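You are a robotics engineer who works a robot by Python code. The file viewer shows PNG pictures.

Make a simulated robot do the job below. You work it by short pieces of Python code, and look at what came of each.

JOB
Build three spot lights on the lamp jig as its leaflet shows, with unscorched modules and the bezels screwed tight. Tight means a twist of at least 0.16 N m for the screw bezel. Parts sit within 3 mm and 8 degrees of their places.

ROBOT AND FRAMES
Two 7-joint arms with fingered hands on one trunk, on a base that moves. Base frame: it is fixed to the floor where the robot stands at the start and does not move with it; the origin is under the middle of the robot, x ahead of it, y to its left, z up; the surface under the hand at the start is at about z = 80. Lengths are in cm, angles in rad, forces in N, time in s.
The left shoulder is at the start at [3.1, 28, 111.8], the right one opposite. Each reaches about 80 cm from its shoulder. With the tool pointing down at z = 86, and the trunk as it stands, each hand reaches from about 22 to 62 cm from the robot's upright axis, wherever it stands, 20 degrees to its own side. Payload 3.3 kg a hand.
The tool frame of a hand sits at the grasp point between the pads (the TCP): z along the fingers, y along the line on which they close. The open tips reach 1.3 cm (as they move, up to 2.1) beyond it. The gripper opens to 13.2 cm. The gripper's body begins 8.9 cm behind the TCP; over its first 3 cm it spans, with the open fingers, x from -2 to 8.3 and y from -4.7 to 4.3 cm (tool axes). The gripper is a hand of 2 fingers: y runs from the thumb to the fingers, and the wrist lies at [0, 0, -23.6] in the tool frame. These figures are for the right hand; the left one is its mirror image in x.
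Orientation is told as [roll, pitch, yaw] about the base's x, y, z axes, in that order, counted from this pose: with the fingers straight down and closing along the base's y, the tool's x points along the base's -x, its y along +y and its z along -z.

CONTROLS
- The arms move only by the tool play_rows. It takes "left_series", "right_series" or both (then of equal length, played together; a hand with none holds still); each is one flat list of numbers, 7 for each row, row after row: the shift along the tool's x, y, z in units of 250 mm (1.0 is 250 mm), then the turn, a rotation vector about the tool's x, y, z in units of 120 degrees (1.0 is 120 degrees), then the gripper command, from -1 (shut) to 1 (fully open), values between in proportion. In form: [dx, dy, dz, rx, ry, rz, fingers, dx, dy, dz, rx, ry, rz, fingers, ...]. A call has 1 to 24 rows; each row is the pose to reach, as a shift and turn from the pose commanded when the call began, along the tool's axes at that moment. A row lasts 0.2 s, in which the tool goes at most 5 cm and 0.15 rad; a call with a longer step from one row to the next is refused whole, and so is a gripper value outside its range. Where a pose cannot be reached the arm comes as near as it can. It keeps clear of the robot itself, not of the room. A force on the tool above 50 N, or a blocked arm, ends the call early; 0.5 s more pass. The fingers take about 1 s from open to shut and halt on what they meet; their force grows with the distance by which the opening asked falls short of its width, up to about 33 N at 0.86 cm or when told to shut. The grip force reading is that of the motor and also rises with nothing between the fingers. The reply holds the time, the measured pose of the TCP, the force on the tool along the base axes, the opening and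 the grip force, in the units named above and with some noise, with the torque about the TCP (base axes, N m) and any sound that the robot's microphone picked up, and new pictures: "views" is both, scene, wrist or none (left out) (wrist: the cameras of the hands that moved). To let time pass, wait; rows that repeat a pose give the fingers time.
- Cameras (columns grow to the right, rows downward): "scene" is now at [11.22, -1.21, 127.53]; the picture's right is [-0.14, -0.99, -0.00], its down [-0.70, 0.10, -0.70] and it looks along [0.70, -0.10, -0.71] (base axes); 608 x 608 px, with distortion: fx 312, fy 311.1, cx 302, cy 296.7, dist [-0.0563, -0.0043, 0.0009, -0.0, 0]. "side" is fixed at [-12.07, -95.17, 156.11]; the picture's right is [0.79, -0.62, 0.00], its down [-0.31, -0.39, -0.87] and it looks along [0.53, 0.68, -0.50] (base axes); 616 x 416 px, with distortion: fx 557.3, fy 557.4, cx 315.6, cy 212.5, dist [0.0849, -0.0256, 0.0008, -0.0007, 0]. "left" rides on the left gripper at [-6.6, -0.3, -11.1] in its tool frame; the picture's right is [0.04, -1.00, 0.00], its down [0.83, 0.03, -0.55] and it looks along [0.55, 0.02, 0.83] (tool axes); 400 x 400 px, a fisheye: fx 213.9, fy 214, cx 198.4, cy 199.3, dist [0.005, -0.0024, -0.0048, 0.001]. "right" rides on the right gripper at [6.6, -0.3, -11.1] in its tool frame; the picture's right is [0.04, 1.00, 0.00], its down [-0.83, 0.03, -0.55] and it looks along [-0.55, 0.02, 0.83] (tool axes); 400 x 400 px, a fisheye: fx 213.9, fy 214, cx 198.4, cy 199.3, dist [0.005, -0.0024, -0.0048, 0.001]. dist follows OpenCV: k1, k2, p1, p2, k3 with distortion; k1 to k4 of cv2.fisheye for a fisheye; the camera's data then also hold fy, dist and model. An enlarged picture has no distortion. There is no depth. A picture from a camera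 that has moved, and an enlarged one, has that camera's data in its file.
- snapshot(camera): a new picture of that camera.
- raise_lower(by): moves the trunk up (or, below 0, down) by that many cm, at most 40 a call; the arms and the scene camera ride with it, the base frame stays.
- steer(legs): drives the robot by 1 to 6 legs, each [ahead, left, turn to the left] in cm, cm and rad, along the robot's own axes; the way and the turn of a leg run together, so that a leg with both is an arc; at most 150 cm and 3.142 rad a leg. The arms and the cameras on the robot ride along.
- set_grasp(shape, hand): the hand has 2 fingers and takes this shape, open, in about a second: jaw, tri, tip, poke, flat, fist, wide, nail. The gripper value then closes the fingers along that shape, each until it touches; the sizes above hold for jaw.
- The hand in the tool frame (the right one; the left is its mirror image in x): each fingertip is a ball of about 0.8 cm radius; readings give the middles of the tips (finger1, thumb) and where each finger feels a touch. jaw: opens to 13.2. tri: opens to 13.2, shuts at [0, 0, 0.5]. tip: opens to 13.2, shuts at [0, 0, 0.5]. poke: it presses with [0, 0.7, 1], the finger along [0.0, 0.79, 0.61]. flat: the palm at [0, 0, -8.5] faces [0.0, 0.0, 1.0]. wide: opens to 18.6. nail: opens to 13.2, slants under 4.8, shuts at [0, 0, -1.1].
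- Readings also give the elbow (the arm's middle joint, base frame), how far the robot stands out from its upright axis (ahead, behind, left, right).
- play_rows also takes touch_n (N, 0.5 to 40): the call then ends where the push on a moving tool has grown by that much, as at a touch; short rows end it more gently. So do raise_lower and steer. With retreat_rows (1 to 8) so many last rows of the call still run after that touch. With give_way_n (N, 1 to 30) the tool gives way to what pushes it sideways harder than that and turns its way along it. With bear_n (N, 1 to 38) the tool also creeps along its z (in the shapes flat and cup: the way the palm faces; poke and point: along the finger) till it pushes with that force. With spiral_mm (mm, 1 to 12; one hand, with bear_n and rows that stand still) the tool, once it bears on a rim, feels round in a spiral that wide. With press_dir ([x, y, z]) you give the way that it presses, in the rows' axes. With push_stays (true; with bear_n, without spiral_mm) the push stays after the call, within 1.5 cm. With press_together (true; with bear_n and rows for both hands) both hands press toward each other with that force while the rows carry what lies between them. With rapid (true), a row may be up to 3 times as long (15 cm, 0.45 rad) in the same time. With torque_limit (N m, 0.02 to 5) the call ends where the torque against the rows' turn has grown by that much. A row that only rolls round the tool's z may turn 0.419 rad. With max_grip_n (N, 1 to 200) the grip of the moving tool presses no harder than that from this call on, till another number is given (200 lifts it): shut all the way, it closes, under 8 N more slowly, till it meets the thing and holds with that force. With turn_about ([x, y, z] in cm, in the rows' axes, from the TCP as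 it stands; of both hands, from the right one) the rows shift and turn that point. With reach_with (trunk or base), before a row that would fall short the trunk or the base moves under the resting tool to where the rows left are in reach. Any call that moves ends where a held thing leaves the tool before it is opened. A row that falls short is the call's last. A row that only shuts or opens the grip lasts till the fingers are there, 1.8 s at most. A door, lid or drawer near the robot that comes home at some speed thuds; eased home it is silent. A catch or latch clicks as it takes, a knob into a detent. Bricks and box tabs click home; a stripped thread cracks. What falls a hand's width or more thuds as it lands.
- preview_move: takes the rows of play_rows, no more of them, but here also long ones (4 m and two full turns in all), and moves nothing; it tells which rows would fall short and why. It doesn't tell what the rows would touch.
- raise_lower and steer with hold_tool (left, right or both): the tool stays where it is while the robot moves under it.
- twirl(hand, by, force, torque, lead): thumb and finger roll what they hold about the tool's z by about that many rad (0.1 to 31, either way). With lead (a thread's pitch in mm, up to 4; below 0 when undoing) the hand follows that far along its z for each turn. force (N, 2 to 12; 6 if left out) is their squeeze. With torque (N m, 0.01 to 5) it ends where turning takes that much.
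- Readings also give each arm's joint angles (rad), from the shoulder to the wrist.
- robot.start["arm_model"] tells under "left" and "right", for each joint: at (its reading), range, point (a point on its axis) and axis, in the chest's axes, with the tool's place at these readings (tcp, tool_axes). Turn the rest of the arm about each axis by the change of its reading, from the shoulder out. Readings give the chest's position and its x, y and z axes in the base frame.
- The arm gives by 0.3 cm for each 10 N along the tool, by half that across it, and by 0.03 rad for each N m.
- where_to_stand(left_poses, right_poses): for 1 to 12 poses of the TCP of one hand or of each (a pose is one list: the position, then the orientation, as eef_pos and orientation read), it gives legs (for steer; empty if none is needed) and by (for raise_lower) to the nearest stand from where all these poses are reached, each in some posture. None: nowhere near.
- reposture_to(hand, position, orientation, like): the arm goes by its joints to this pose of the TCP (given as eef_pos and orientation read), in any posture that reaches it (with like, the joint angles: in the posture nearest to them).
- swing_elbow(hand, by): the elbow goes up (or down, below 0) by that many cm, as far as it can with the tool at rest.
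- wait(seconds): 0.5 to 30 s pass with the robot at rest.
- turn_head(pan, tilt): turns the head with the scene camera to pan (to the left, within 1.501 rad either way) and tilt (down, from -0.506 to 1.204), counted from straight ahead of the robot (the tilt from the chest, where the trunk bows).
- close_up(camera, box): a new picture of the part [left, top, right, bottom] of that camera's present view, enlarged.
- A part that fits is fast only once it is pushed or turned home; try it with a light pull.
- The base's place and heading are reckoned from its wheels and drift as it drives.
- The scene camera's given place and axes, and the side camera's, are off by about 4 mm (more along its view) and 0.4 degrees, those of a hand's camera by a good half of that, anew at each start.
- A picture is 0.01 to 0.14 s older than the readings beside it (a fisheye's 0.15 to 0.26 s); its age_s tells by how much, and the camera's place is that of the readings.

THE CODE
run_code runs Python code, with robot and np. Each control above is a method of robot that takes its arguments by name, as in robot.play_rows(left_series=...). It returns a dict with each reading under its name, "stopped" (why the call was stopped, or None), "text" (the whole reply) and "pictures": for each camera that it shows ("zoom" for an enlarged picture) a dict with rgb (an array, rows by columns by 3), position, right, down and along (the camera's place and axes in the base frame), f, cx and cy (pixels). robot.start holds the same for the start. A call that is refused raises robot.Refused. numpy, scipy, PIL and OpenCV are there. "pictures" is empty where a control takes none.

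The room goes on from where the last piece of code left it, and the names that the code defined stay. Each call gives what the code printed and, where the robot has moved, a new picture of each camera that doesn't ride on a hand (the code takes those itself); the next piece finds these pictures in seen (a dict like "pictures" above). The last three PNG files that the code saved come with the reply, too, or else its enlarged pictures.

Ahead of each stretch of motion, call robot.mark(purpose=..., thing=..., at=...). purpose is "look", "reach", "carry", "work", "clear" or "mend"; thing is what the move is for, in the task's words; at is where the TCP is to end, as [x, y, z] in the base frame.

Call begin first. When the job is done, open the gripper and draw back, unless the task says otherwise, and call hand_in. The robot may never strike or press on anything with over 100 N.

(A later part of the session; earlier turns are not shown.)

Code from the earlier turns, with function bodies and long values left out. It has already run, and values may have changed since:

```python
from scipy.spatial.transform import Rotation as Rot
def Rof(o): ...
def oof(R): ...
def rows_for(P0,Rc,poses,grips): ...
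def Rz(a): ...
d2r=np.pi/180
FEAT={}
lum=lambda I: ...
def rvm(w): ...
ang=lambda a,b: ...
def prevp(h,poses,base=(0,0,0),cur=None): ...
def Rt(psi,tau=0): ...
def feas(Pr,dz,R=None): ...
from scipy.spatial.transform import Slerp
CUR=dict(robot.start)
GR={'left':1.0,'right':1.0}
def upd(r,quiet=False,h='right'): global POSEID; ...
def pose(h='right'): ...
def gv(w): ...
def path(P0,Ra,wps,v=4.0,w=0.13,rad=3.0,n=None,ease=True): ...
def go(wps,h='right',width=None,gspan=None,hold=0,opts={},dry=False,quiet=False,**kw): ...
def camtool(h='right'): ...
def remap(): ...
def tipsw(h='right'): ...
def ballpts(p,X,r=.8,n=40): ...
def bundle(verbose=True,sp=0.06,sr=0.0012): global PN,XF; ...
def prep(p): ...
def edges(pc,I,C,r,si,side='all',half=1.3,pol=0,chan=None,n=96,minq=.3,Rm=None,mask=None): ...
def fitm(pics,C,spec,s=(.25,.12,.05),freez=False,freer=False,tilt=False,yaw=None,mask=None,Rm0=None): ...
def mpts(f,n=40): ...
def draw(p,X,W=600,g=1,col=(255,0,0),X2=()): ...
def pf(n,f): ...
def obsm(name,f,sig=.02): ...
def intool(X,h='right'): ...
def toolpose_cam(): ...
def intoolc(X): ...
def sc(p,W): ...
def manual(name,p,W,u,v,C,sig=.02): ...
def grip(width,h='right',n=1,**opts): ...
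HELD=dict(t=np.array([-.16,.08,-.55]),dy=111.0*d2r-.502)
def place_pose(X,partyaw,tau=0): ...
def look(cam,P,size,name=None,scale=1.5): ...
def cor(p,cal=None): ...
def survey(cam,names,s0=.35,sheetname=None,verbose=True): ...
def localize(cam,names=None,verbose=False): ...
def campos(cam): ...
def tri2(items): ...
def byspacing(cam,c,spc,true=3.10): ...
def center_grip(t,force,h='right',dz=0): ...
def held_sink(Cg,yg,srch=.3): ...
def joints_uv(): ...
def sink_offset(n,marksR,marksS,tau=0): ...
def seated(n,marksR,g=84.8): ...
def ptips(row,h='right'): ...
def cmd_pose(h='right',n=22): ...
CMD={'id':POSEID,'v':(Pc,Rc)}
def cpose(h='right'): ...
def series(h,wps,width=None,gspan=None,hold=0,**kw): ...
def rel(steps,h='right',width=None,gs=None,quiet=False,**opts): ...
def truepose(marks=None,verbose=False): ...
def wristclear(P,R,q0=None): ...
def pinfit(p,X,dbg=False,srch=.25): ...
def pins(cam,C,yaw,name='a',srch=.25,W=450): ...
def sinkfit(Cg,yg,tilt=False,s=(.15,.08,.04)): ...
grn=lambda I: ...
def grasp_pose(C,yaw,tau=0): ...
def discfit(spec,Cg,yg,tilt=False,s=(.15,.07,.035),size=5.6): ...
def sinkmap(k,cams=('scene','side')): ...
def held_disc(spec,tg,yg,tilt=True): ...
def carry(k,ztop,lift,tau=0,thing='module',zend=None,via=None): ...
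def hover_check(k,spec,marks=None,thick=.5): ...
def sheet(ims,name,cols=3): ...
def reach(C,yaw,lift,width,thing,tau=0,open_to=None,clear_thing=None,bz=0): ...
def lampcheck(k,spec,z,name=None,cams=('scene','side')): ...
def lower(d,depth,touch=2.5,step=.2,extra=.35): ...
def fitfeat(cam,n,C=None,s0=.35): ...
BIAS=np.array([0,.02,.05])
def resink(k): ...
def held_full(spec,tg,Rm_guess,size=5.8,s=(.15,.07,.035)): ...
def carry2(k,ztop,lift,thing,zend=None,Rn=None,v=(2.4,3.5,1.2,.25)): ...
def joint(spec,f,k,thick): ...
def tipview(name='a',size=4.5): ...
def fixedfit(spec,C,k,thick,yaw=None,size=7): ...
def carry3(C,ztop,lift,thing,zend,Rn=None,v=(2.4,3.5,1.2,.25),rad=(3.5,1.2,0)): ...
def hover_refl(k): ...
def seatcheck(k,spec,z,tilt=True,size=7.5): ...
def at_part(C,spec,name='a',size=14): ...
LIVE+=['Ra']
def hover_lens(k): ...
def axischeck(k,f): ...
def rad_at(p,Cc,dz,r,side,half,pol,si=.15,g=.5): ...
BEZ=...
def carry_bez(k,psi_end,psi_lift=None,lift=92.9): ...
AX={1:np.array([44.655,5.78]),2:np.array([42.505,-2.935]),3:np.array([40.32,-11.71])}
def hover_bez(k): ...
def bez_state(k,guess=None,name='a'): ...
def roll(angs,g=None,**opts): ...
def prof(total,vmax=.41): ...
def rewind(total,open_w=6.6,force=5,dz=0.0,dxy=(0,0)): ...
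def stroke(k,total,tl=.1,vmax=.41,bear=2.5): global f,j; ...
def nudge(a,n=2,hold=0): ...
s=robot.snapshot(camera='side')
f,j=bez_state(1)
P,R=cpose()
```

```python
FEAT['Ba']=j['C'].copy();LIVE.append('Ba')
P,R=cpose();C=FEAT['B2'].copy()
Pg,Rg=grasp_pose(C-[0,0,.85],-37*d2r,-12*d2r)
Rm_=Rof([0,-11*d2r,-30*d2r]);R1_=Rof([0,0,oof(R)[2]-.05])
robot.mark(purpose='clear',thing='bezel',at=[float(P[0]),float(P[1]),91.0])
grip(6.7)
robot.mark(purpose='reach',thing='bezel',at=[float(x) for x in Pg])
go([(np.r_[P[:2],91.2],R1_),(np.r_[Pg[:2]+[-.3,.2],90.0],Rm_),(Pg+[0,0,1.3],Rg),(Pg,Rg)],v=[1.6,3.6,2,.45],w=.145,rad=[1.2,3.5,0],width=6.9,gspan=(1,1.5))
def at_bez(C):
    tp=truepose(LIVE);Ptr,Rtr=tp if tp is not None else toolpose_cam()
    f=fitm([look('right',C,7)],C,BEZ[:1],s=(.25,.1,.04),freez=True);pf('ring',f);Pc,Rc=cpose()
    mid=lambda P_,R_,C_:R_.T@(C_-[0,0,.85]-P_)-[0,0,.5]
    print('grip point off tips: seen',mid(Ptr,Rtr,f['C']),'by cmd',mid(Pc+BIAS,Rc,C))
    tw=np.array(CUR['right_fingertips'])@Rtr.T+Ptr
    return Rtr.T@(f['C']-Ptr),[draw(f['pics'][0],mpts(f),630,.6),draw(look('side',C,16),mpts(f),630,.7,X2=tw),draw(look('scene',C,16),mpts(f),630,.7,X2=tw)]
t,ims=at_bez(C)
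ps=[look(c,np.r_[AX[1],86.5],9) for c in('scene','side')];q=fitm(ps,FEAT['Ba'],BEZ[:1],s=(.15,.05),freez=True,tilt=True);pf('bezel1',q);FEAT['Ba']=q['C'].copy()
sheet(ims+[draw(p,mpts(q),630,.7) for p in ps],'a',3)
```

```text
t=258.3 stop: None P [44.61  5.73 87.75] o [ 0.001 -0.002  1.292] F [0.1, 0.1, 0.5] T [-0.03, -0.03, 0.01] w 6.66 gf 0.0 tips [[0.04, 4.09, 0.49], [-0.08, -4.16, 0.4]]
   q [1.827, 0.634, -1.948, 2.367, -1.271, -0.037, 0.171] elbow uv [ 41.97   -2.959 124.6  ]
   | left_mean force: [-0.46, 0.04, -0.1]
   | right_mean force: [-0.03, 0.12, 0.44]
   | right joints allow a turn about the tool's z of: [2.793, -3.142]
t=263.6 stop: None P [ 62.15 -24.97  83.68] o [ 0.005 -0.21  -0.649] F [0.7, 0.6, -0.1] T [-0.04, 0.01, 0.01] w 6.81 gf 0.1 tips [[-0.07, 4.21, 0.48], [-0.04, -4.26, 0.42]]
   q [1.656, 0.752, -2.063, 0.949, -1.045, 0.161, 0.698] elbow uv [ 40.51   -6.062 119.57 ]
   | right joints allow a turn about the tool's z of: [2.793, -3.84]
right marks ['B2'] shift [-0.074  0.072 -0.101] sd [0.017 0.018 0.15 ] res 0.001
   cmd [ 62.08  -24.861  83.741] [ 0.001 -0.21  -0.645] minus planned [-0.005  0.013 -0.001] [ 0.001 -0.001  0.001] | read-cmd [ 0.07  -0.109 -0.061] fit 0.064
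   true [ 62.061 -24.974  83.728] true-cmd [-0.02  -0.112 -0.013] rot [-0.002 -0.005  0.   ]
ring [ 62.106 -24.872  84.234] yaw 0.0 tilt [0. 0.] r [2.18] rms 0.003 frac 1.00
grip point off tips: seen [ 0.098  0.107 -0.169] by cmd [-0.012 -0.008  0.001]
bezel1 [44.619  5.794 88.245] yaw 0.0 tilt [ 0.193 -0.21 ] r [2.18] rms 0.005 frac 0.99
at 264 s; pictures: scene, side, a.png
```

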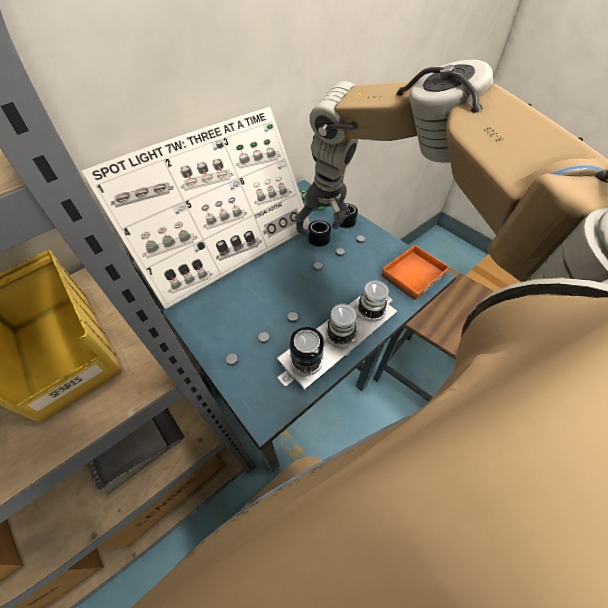

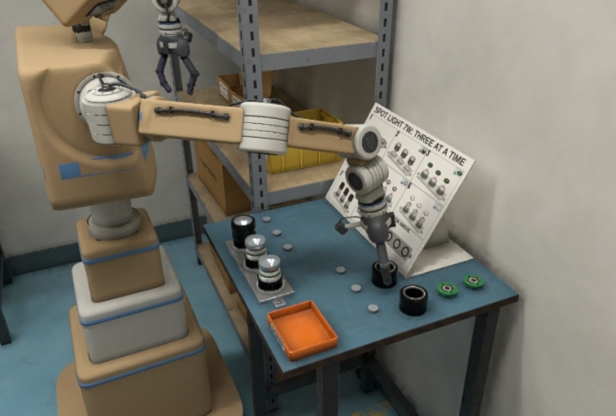

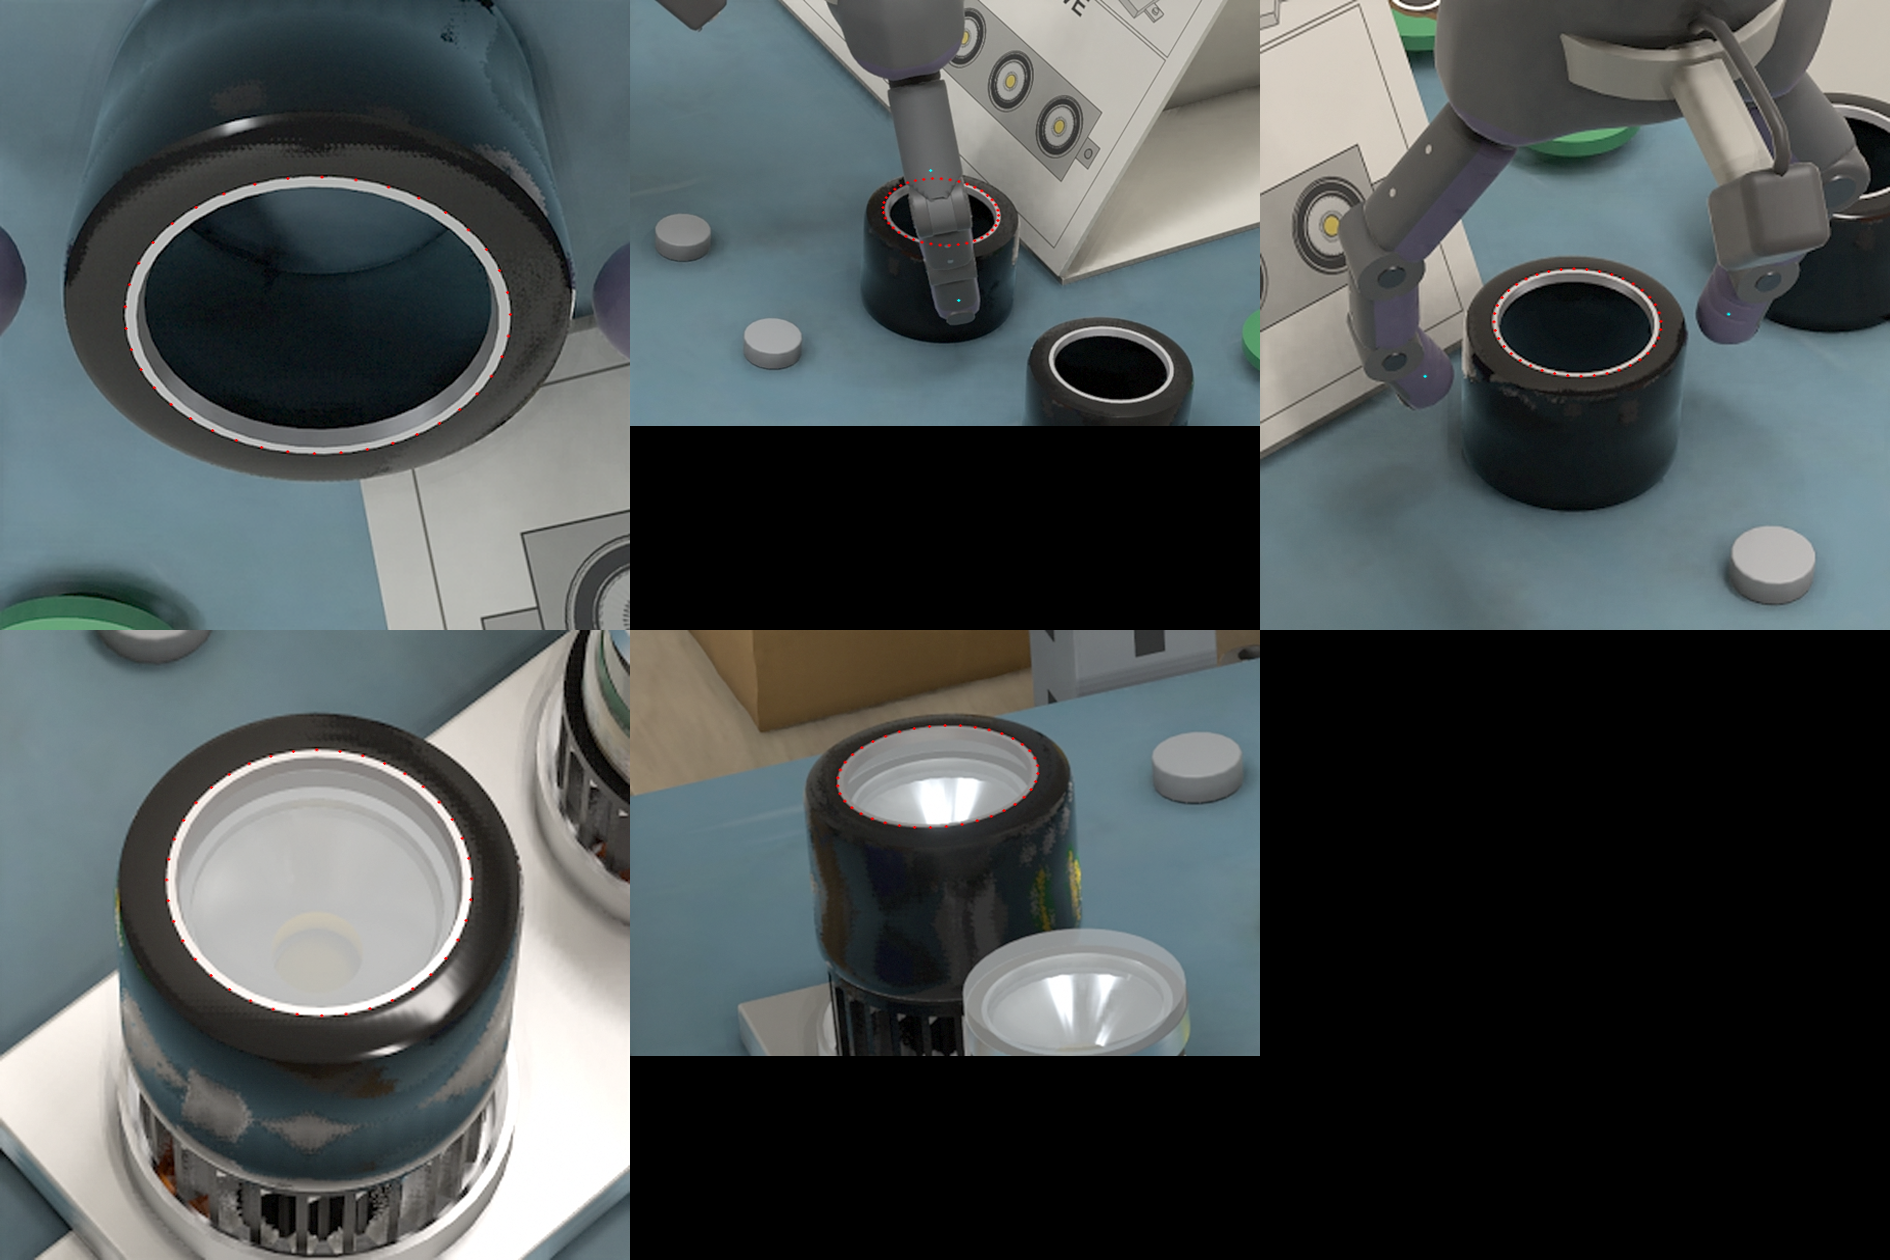

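```python
def upright(Rguess):
    n=Rguess@HELD['Q'][:,2];w=np.cross(n,[0,0,1]);s=np.linalg.norm(w)
    return rvm(w/max(s,1e-9)*np.arcsin(s))@Rguess
def carry_bez2(k,psi_end,lift_top=93.3):
    P,R=cpose();y0=oof(R)[2];d=psi_end-y0;Rn=upright(Rz(d)@R)
    Pt=np.r_[AX[k],92.3]-BIAS-Rn@HELD['t'];lift=lift_top-(Rn@HELD['t'])[2]
    robot.mark(purpose='carry',thing='bezel',at=[float(Pt[0]),float(Pt[1]),float(Pt[2]-3.6)])
    return go([(np.r_[P[:2]+.03*(Pt-P)[:2],lift],Rz(.04*d)@R),(np.r_[Pt[:2],lift],Rz(-.04)@Rn),(Pt+[0,0,.4],Rn),(Pt,Rn)],v=[2.6,3.5,.8,.2],w=.145,rad=[4.0,.6,0])
grip(0,max_grip_n=8);LIVE.remove('B2')
f=held_full(BEZ[:1],t,np.eye(3),size=7,s=(.25,.1,.04))
assert CUR['right_grasp_force']>5 and np.degrees(np.linalg.norm(f['tilt']))<2
r=carry_bez2(2,1.2)
out=hover_bez(2)
```

```text
t=264.9 stop: None P [ 62.15 -24.96  83.65] o [ 0.005 -0.21  -0.649] F [-0.1, -0.1, -1.0] T [0.01, -0.02, -0.02] w 5.42 gf 7.2 tips [[0.04, 3.51, 0.55], [0.0, -3.54, 0.53]]
   q [1.655, 0.752, -2.063, 0.949, -1.045, 0.162, 0.696] elbow uv [ 40.444  -6.047 119.25 ]
   | left_mean force: [-0.13, -0.15, 0.1]
   | right_mean force: [-0.15, -0.02, 0.26]
   | right_touch: [[0.07, 3.03, 0.5], [0.06, -2.92, 0.54]]
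   | right joints allow a turn about the tool's z of: [2.793, -3.84]
held [ 62.239 -25.054  84.212] yaw 0.0 tilt [ 0.3   -0.321] r [2.18] rms 0.002 frac 1.00
held t [-0.18   0.037 -0.381] normal [-0.211 -0.005 -0.977]
   cmd [ 62.083 -24.882  83.729] [-0.001 -0.21  -0.647] minus planned [-0.002 -0.007 -0.013] [-0.001  0.    -0.002] | read-cmd [ 0.067 -0.078 -0.079] fit 0.051
t=269.5 stop: None P [42.37 -3.2  91.82] o [-0.001 -0.217  1.199] F [0.1, -0.7, -0.7] T [0.0, -0.01, -0.04] w 5.39 gf 8.0 tips [[0.04, 3.51, 0.55], [0.0, -3.54, 0.53]]
   q [2.065, 1.264, -2.021, 2.374, -1.265, 0.162, -0.318] elbow uv [ 27.904 -15.194 123.71 ]
   | right_touch: [[0.02, 2.99, 0.52], [0.02, -2.92, 0.5]]
   | right joints allow a turn about the tool's z of: [3.316, -2.618]
hand [42.456 -2.909 92.345] yaw 0.0 tilt [ 0.118 -0.436] r [2.18] rms 0.002 frac 1.00
   t [-0.192  0.078 -0.376]
sink [42.482 -2.935 84.949] yaw 0.0 tilt [0. 0.] r [2.42  2.735] rms 0.007 frac 1.00
   hand: sink-bottom [-0.004 -0.035] sink-top [ 0.027 -0.027] gap 0.43
scene marks ['B3', 'Ba'] shift [-0.013  0.016  0.007] sd [0.037 0.043 0.067] res 0.000
fixed [42.489 -2.983 92.298] yaw 0.0 tilt [ 0.118 -0.436] r [2.18] rms 0.010 frac 0.98
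   fixed: axis-bottom [-0.014  0.04 ] axis-top [0.016 0.048] gap 0.38
at 270 s; pictures: scene, side, a.png
```

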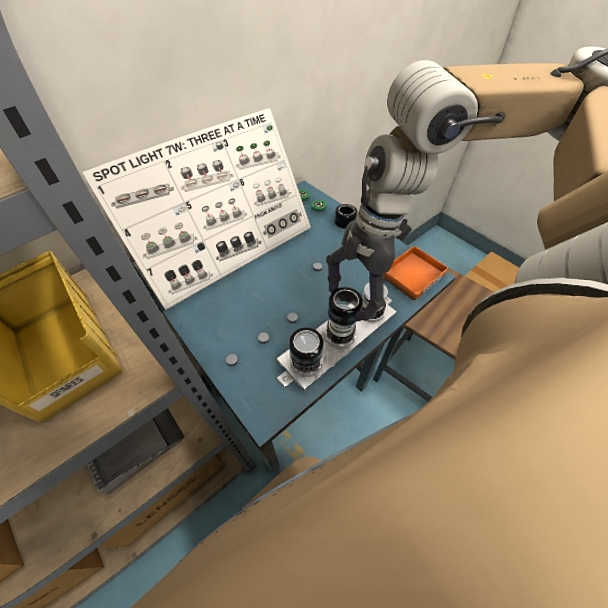

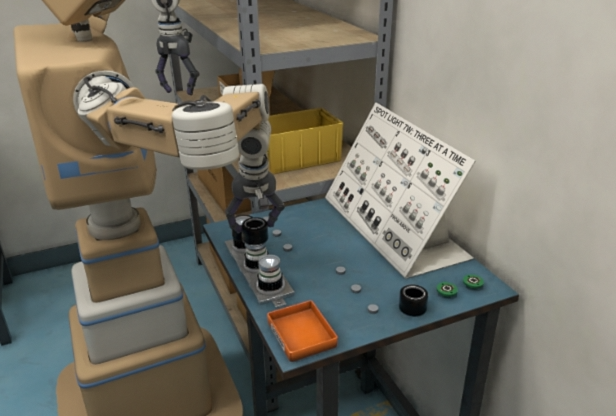

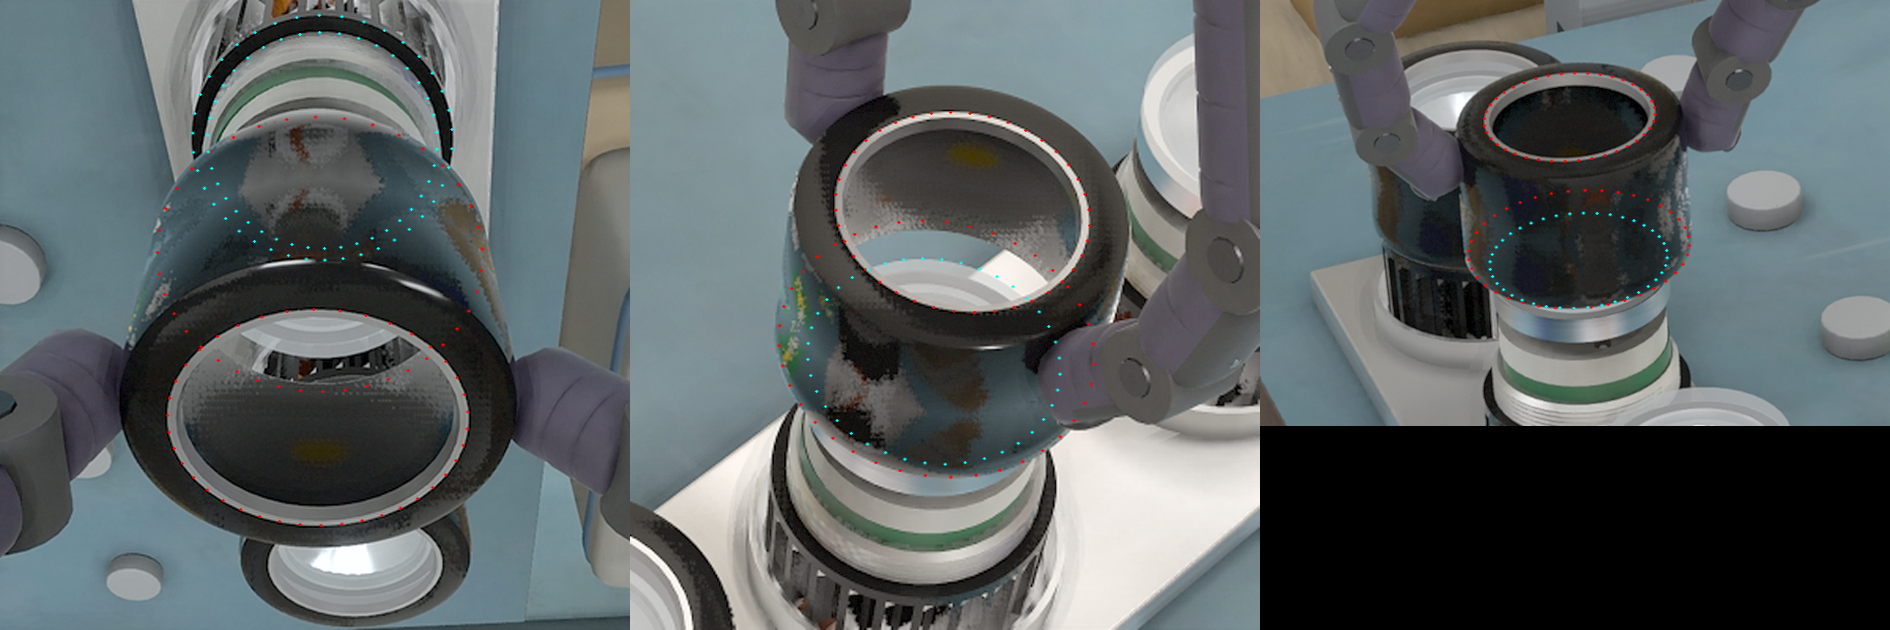

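```python
P,R=toolpose_cam();HELD['t']=R.T@(out[0]['C']-P)
d=[-0.01,0.01]
zs=[.1,.3,.6,1.0,1.45,1.9,2.35,2.8,3.15,3.4,3.58,3.76,3.94,4.1]
r=rel([[*d,-z] for z in zs],touch_n=3)
f,j=bez_state(2)
```

```text
cmd [42.475 -3.071 91.845] [-0.003 -0.215  1.203] minus planned [-0.032 -0.013  0.005] [0.003 0.001 0.003] | read-cmd [-0.105 -0.129 -0.025] fit 0.057
t=272.7 stop: stopped in row 14 (right hand): the force on the tool changed by as much as was asked; the commanded pose now lies on the row's line, as far along as the tool got P [42.41 -3.19 88.26] o [-0.004 -0.211  1.199] F [0.3, 1.0, 0.4] T [0.0, 0.08, -0.02] w 5.39 gf 7.5 tips [[0.04, 3.51, 0.55], [0.0, -3.54, 0.53]]
   q [1.936, 1.251, -2.059, 2.335, -1.18, 0.035, -0.374] elbow uv [ 28.733 -14.965 122.22 ]
   | right_touch: [[0.07, 2.95, 0.51], [-0.01, -2.91, 0.5]]
   | right joints allow a turn about the tool's z of: [3.316, -2.618]
   | stopped in row 14 (right hand): the force on the tool changed by as much as was asked; the commanded pose now lies on the row's line, as far along as the tool got
hand [42.471 -3.01  88.64 ] yaw 0.0 tilt [-0.003  0.006] r [2.18] rms 0.002 frac 1.00
   t [-0.201  0.086 -0.412]
fixed [42.532 -2.985 88.694] yaw 0.0 tilt [ 0.053 -0.268] r [2.18] rms 0.007 frac 1.00
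   off axis [ 0.027 -0.05 ]
at 273 s; pictures: scene, side, a.png
```

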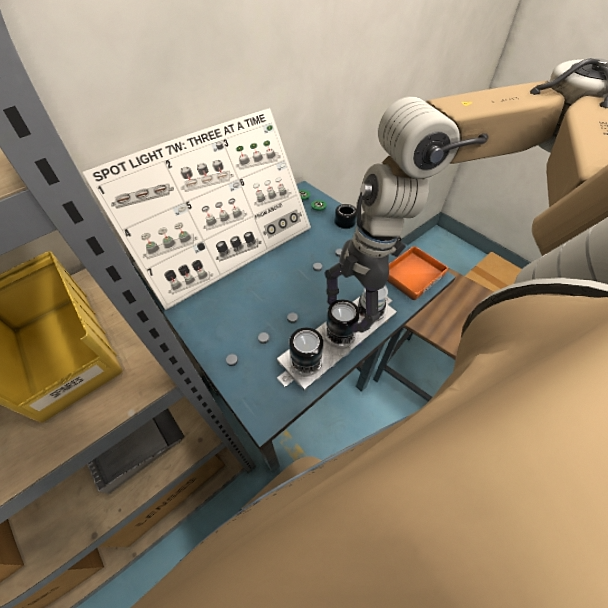

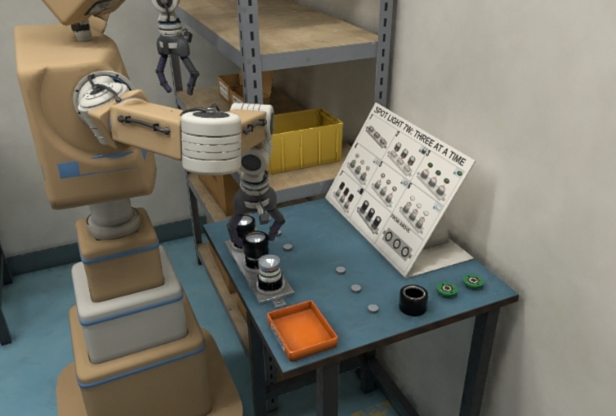

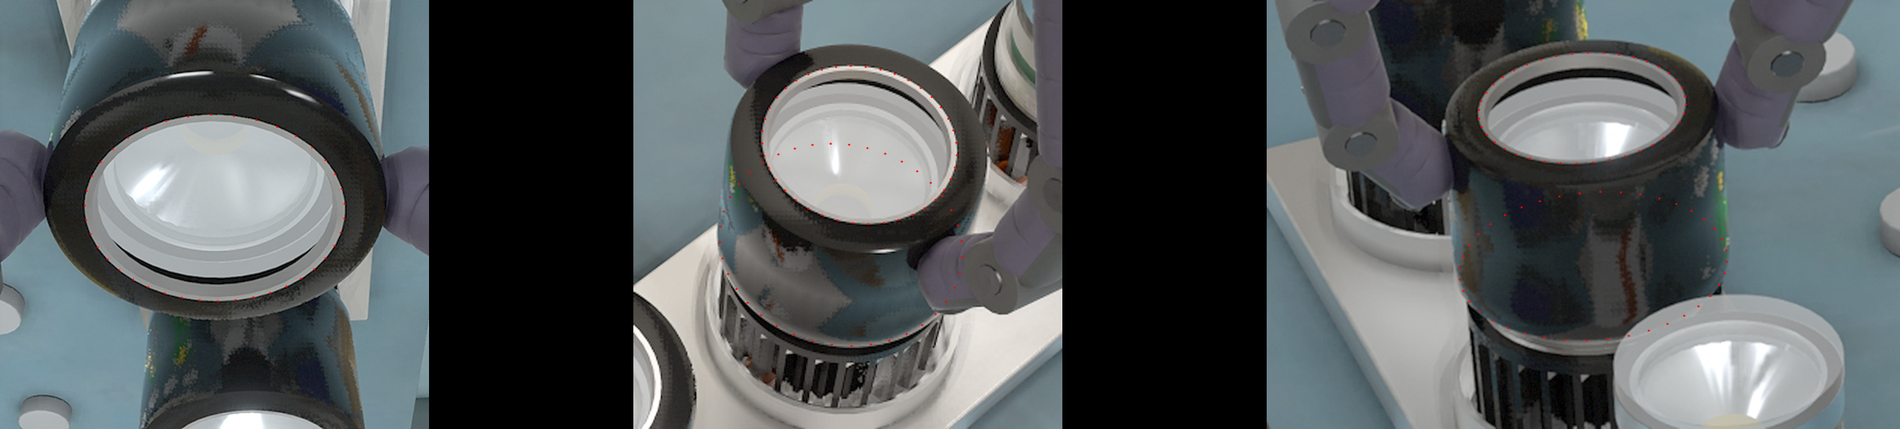

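```python
def stand_up(k,psi,ztop=88.69,width=6.55):
    P,R=cpose();Rn=Rof([0,0,psi]);T0=P+R@[0,0,.5];T1=np.r_[AX[k]-[.01,.02],ztop-.82-.02]-Rn@[0,.06,0]
    sl=Slerp([0,1],Rot.from_matrix(np.array([R,Rn])));n=int(np.ceil(Rot.from_matrix(Rn@R.T).magnitude()/.09))+1
    ss=[0]+list((1-np.cos(np.linspace(0,np.pi,n+1)[1:]))/2);ps=[]
    for s in ss:
        Rs=sl(s).as_matrix();ps.append((T0+(T1-T0)*s-Rs@[0,0,.5],Rs))
    rows=rows_for(P,R,ps,[gv(width)]*len(ps));CMD['exp']=ps[-1]
    t=robot.preview_move(right_series=rows)['text'];assert t.startswith('every'),t
    robot.mark(purpose='reach',thing='bezel',at=[float(x) for x in ps[-1][0]])
    r=robot.play_rows(right_series=rows);GR['right']=gv(width);return upd(r)
stand_up(2,1.35)
HELD['t']=np.array([0,.06,-.33])
f,j=bez_state(2,name='b')
P,R=cpose()
# the neighbour's outline, swung into the plane of the fingers
prof_=[(8.98-2.92,z) for z in np.arange(86,88.0,.2)]+[(8.98-2.92+.3*(1-np.cos(a)),87.95+.3*np.sin(a)) for a in np.linspace(0,np.pi/2,5)]+[(r_,88.25) for r_ in np.arange(6.5,8,.25)]
X=np.array([np.r_[AX[2],0]+s*r_*R[:,1]*[1,1,0]+[0,0,z] for r_,z in prof_ for s in(1,-1)])
sheet([draw(look('side',np.r_[AX[2],89],17),X,1500,.6)],'a')
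```

```text
cmd [42.466 -3.079 88.237] [-0.004 -0.215  1.202] minus planned [ 0.001 -0.017  0.491] [-0.    -0.    -0.002] | read-cmd [-0.056 -0.111  0.023] fit 0.058
t=274.7 stop: None P [42.54 -2.91 88.34] o [-0.002  0.004  1.353] F [-0.5, 0.4, 0.9] T [-0.02, -0.01, 0.02] w 6.47 gf 0.1 tips [[-0.01, 3.99, 0.51], [0.05, -4.15, 0.54]]
   q [1.934, 0.979, -2.053, 2.377, -1.302, -0.016, -0.23] elbow uv [ 35.049 -10.756 124.39 ]
   | right joints allow a turn about the tool's z of: [3.142, -2.618]
hand [42.583 -2.923 88.693] yaw 0.0 tilt [-0.935  0.108] r [2.18] rms 0.002 frac 1.00
   t [-0.003  0.105 -0.353]
fixed [42.543 -2.988 88.693] yaw 0.0 tilt [ 0.137 -0.145] r [2.18] rms 0.007 frac 1.00
   off axis [ 0.038 -0.053]
   cmd [42.546 -2.961 88.363] [-0.001  0.001  1.352] minus planned [-0.008  0.008  0.013] [-0.001 -0.001  0.002] | read-cmd [-0.006  0.051 -0.023] fit 0.057
at 275 s; pictures: scene, side, b.png, a.png
```

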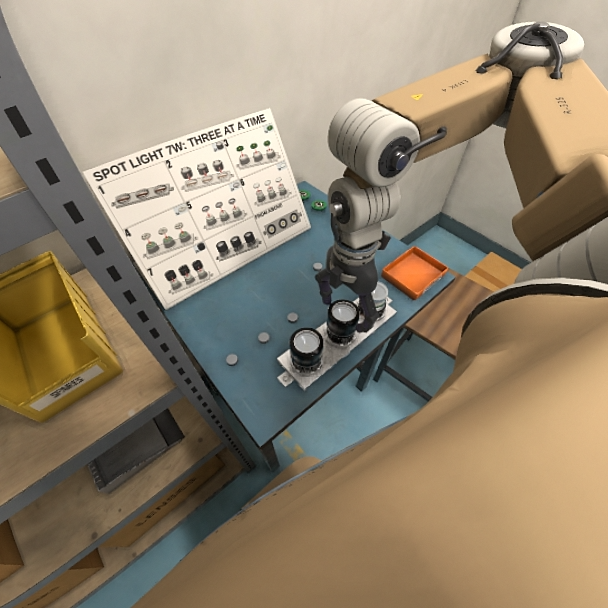

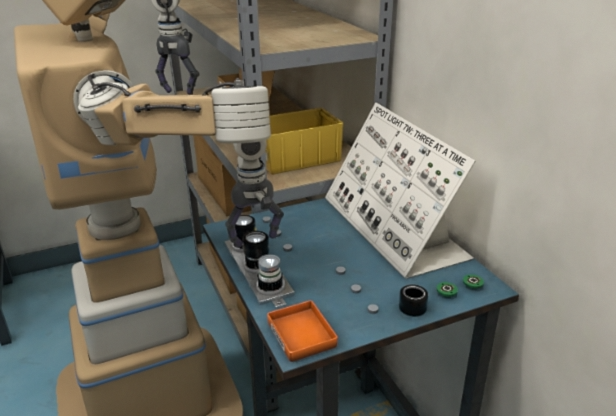

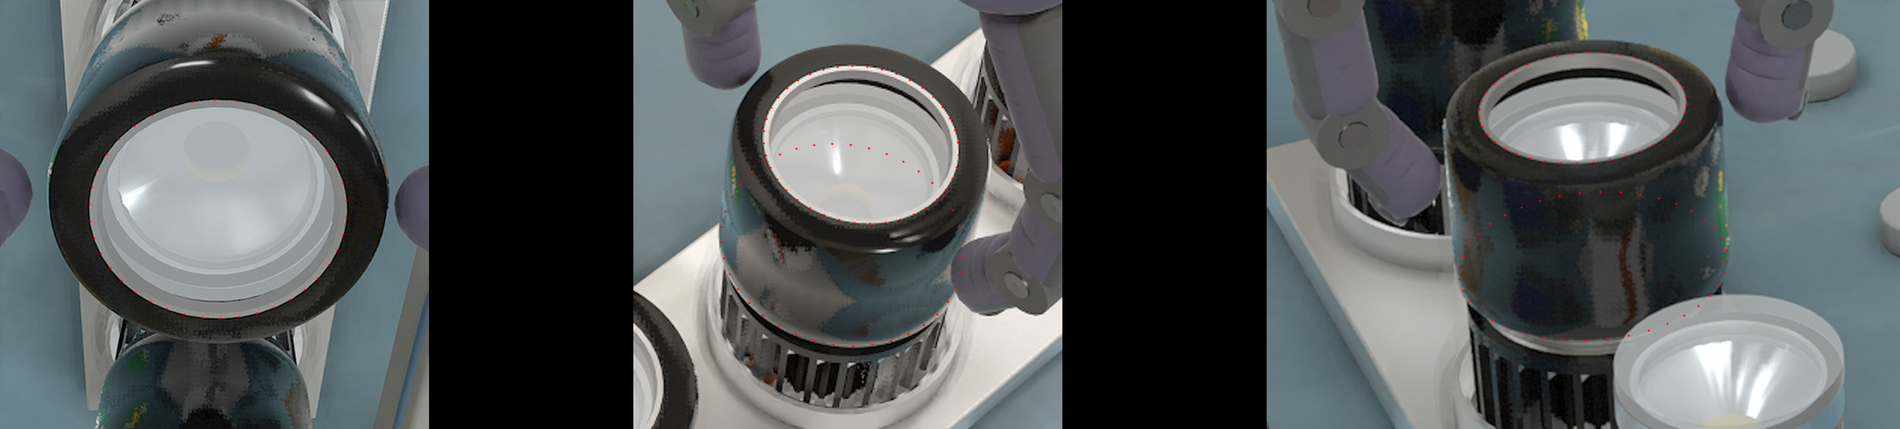

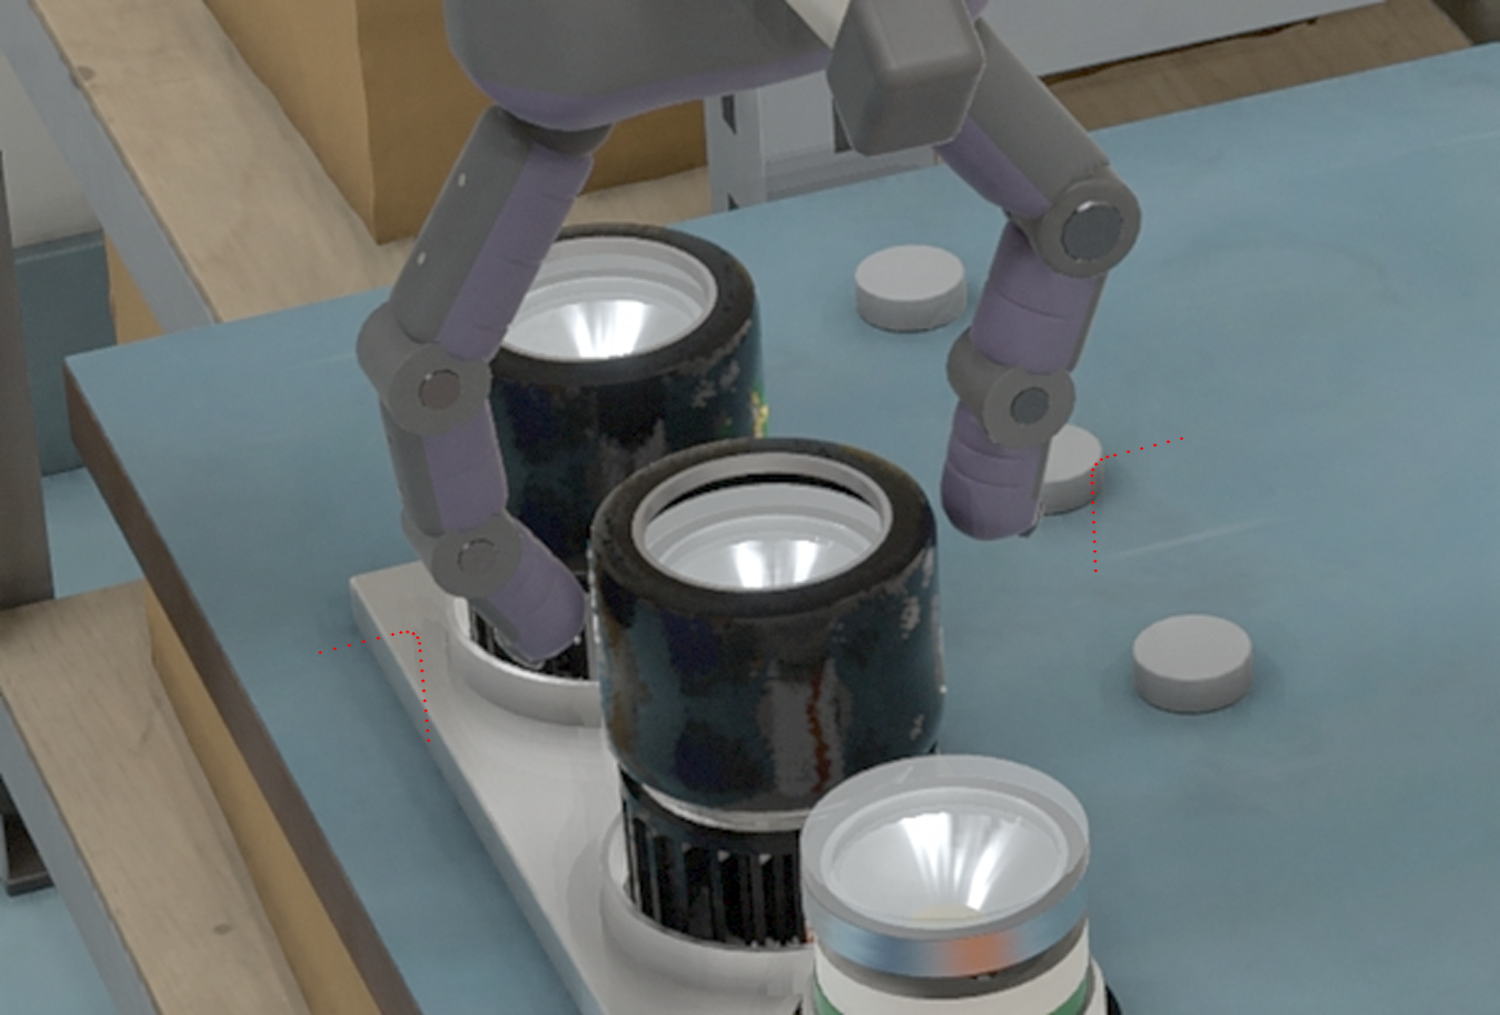

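```python
grip(0,max_grip_n=6)
robot.mark(purpose='work',thing='bezel',at=[42.505,-2.935,87.9])
TOT={2:0.};qa=CUR['right_joint angles'][6]
r=stroke(2,2.88-qa,tl=.12,vmax=.33,bear=3);TOT[2]+=CUR['right_joint angles'][6]-qa;print(TOT)
```

```text
t=275.8 stop: None P [42.52 -2.94 88.32] o [-0.002  0.004  1.351] F [-0.4, 0.8, 0.4] T [-0.01, -0.01, 0.01] w 5.31 gf 5.9 tips [[0.03, 3.47, 0.44], [-0.05, -3.48, 0.42]]
   q [1.934, 0.979, -2.054, 2.377, -1.302, -0.016, -0.232] elbow uv [ 35.049 -10.756 124.39 ]
   | left_mean force: [-0.08, -0.15, 0.36]
   | right_mean force: [-0.06, 0.23, 0.17]
   | right_touch: [[-0.02, 2.91, 0.46], [-0.05, -2.86, 0.55]]
   | right joints allow a turn about the tool's z of: [3.142, -2.618]
t=278.5 stop: None P [42.49 -2.93 88.16] o [ 0.     0.001 -1.766] F [-0.3, -1.8, 3.3] T [0.01, -0.03, 0.04] w 5.3 gf 5.8 tips [[0.03, 3.47, 0.44], [-0.05, -3.48, 0.42]]
   q [1.812, 1.014, -1.892, 2.381, -1.395, -0.023, 2.883] elbow uv [ 34.834 -11.62  122.76 ]
   | right_touch: [[-0.06, 2.82, 0.54], [-0.02, -2.84, 0.53]]
   | right joints allow a turn about the tool's z of: [0.0, -5.76]
hand [42.378 -2.867 88.724] yaw 0.0 tilt [-0.23  -0.093] r [2.18] rms 0.002 frac 1.00
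   t [ 0.038  0.077 -0.39 ]
fixed [42.465 -2.878 88.632] yaw 0.0 tilt [-0.393 -0.385] r [2.18] rms 0.008 frac 1.00
   off axis [-0.04   0.057]
turned 3.115 sank 0.06138000847518299 pitch 0.12380801521856444
{2: 3.115}
at 278 s; pictures: scene, side, a.png
```

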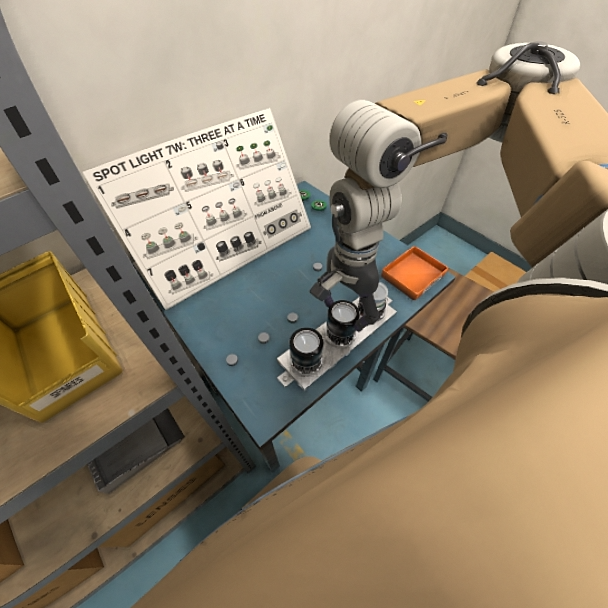

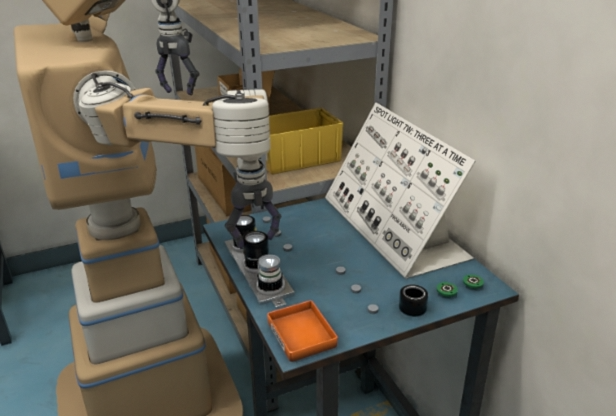

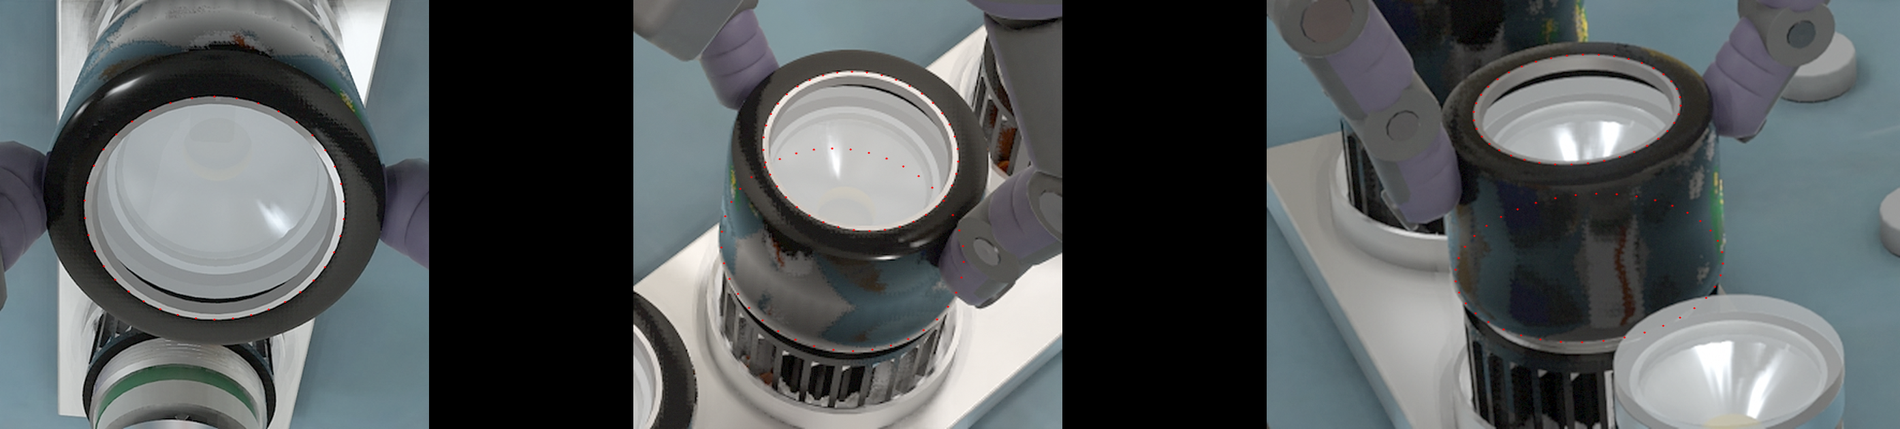

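```python
def cycle(k,back,fwd,force=5,tl=.12,vmax=.41):
    P,R=cpose();zt=j['C'][2]-.33-.03
    rewind(back,open_w=6.75,force=force,dz=float(np.clip(zt-P[2],0,.25)),dxy=np.clip(AX[k]-[.01,.02]-P[:2],-.12,.12))
    if fwd:
        qa=CUR['right_joint angles'][6];r=stroke(k,fwd,tl=tl,vmax=vmax);TOT[k]+=CUR['right_joint angles'][6]-qa;print('total',TOT[k]);return r
r=cycle(2,5.75,5.75)
if r['stopped'] is None and j['C'][2]>88.46: r=cycle(2,5.75,5.75)
```

```text
t=283.3 stop: None P [42.55 -2.91 88.35] o [-0.005 -0.002 -2.296] F [1.0, -0.6, 0.8] T [-0.05, 0.01, 0.01] w 5.42 gf 5.2 tips [[0.0, 3.6, 0.45], [-0.05, -3.48, 0.42]]
   q [1.922, 0.979, -2.056, 2.368, -1.297, -0.021, -2.873] elbow uv [ 34.9  -11.08 124.62]
   | right_touch: [[0.02, 2.97, 0.51], [-0.09, -2.93, 0.52]]
   | right joints allow a turn about the tool's z of: [5.76, 0.0]
t=287.0 stop: None P [42.49 -2.89 88.1 ] o [-0.005  0.    -1.759] F [-0.4, -1.5, 1.9] T [0.0, -0.04, 0.0] w 5.39 gf 4.6 tips [[-0.08, 3.44, 0.48], [-0.01, -3.63, 0.47]]
   q [1.698, 1.023, -1.765, 2.365, -1.461, -0.037, 2.864] elbow uv [ 34.614 -11.261 121.17 ]
   | right_touch: [[0.14, 2.88, 0.48], [-0.04, -2.85, 0.48]]
   | right joints allow a turn about the tool's z of: [0.0, -5.76]
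hand [42.495 -3.065 88.51 ] yaw 0.0 tilt [0.065 0.098] r [2.18] rms 0.002 frac 1.00
   t [-0.082  0.02  -0.375]
fixed [42.484 -3.003 88.489] yaw 0.0 tilt [ 0.113 -0.076] r [2.18] rms 0.009 frac 1.00
   off axis [-0.021 -0.068]
turned 5.737 sank 0.14334234665194856 pitch 0.1569891104026784
total 8.852
t=291.9 stop: None P [42.47 -2.94 88.15] o [ 0.001 -0.003 -2.298] F [-0.2, 0.4, 0.3] T [0.01, 0.01, 0.0] w 5.39 gf 5.4 tips [[-0.08, 3.44, 0.48], [-0.01, -3.63, 0.47]]
   q [1.937, 0.977, -2.077, 2.374, -1.286, -0.026, -2.869] elbow uv [ 34.884 -10.97  124.58 ]
   | right_touch: [[0.06, 2.91, 0.47], [-0.03, -2.92, 0.5]]
   | right joints allow a turn about the tool's z of: [5.76, 0.0]
t=295.5 stop: None P [42.55 -2.86 88.  ] o [-0.001  0.001 -1.764] F [0.2, 0.3, 2.2] T [-0.02, 0.0, 0.06] w 5.38 gf 4.9 tips [[-0.08, 3.44, 0.48], [0.05, -3.5, 0.4]]
   q [1.71, 1.026, -1.782, 2.37, -1.449, -0.04, 2.869] elbow uv [ 34.639 -11.409 121.42 ]
   | right_touch: [[0.04, 2.91, 0.47], [-0.1, -2.87, 0.48]]
   | right joints allow a turn about the tool's z of: [0.0, -5.76]
hand [42.317 -2.972 88.377] yaw 0.0 tilt [0.18  0.041] r [2.18] rms 0.002 frac 1.00
   t [-0.072  0.075 -0.367]
fixed [42.484 -3.001 88.343] yaw 0.0 tilt [ 0.198 -0.141] r [2.18] rms 0.006 frac 1.00
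   off axis [-0.021 -0.066]
turned 5.738 sank 0.1458085624666552 pitch 0.15966228953493633
total 14.59
at 296 s; pictures: scene, side, a.png
```

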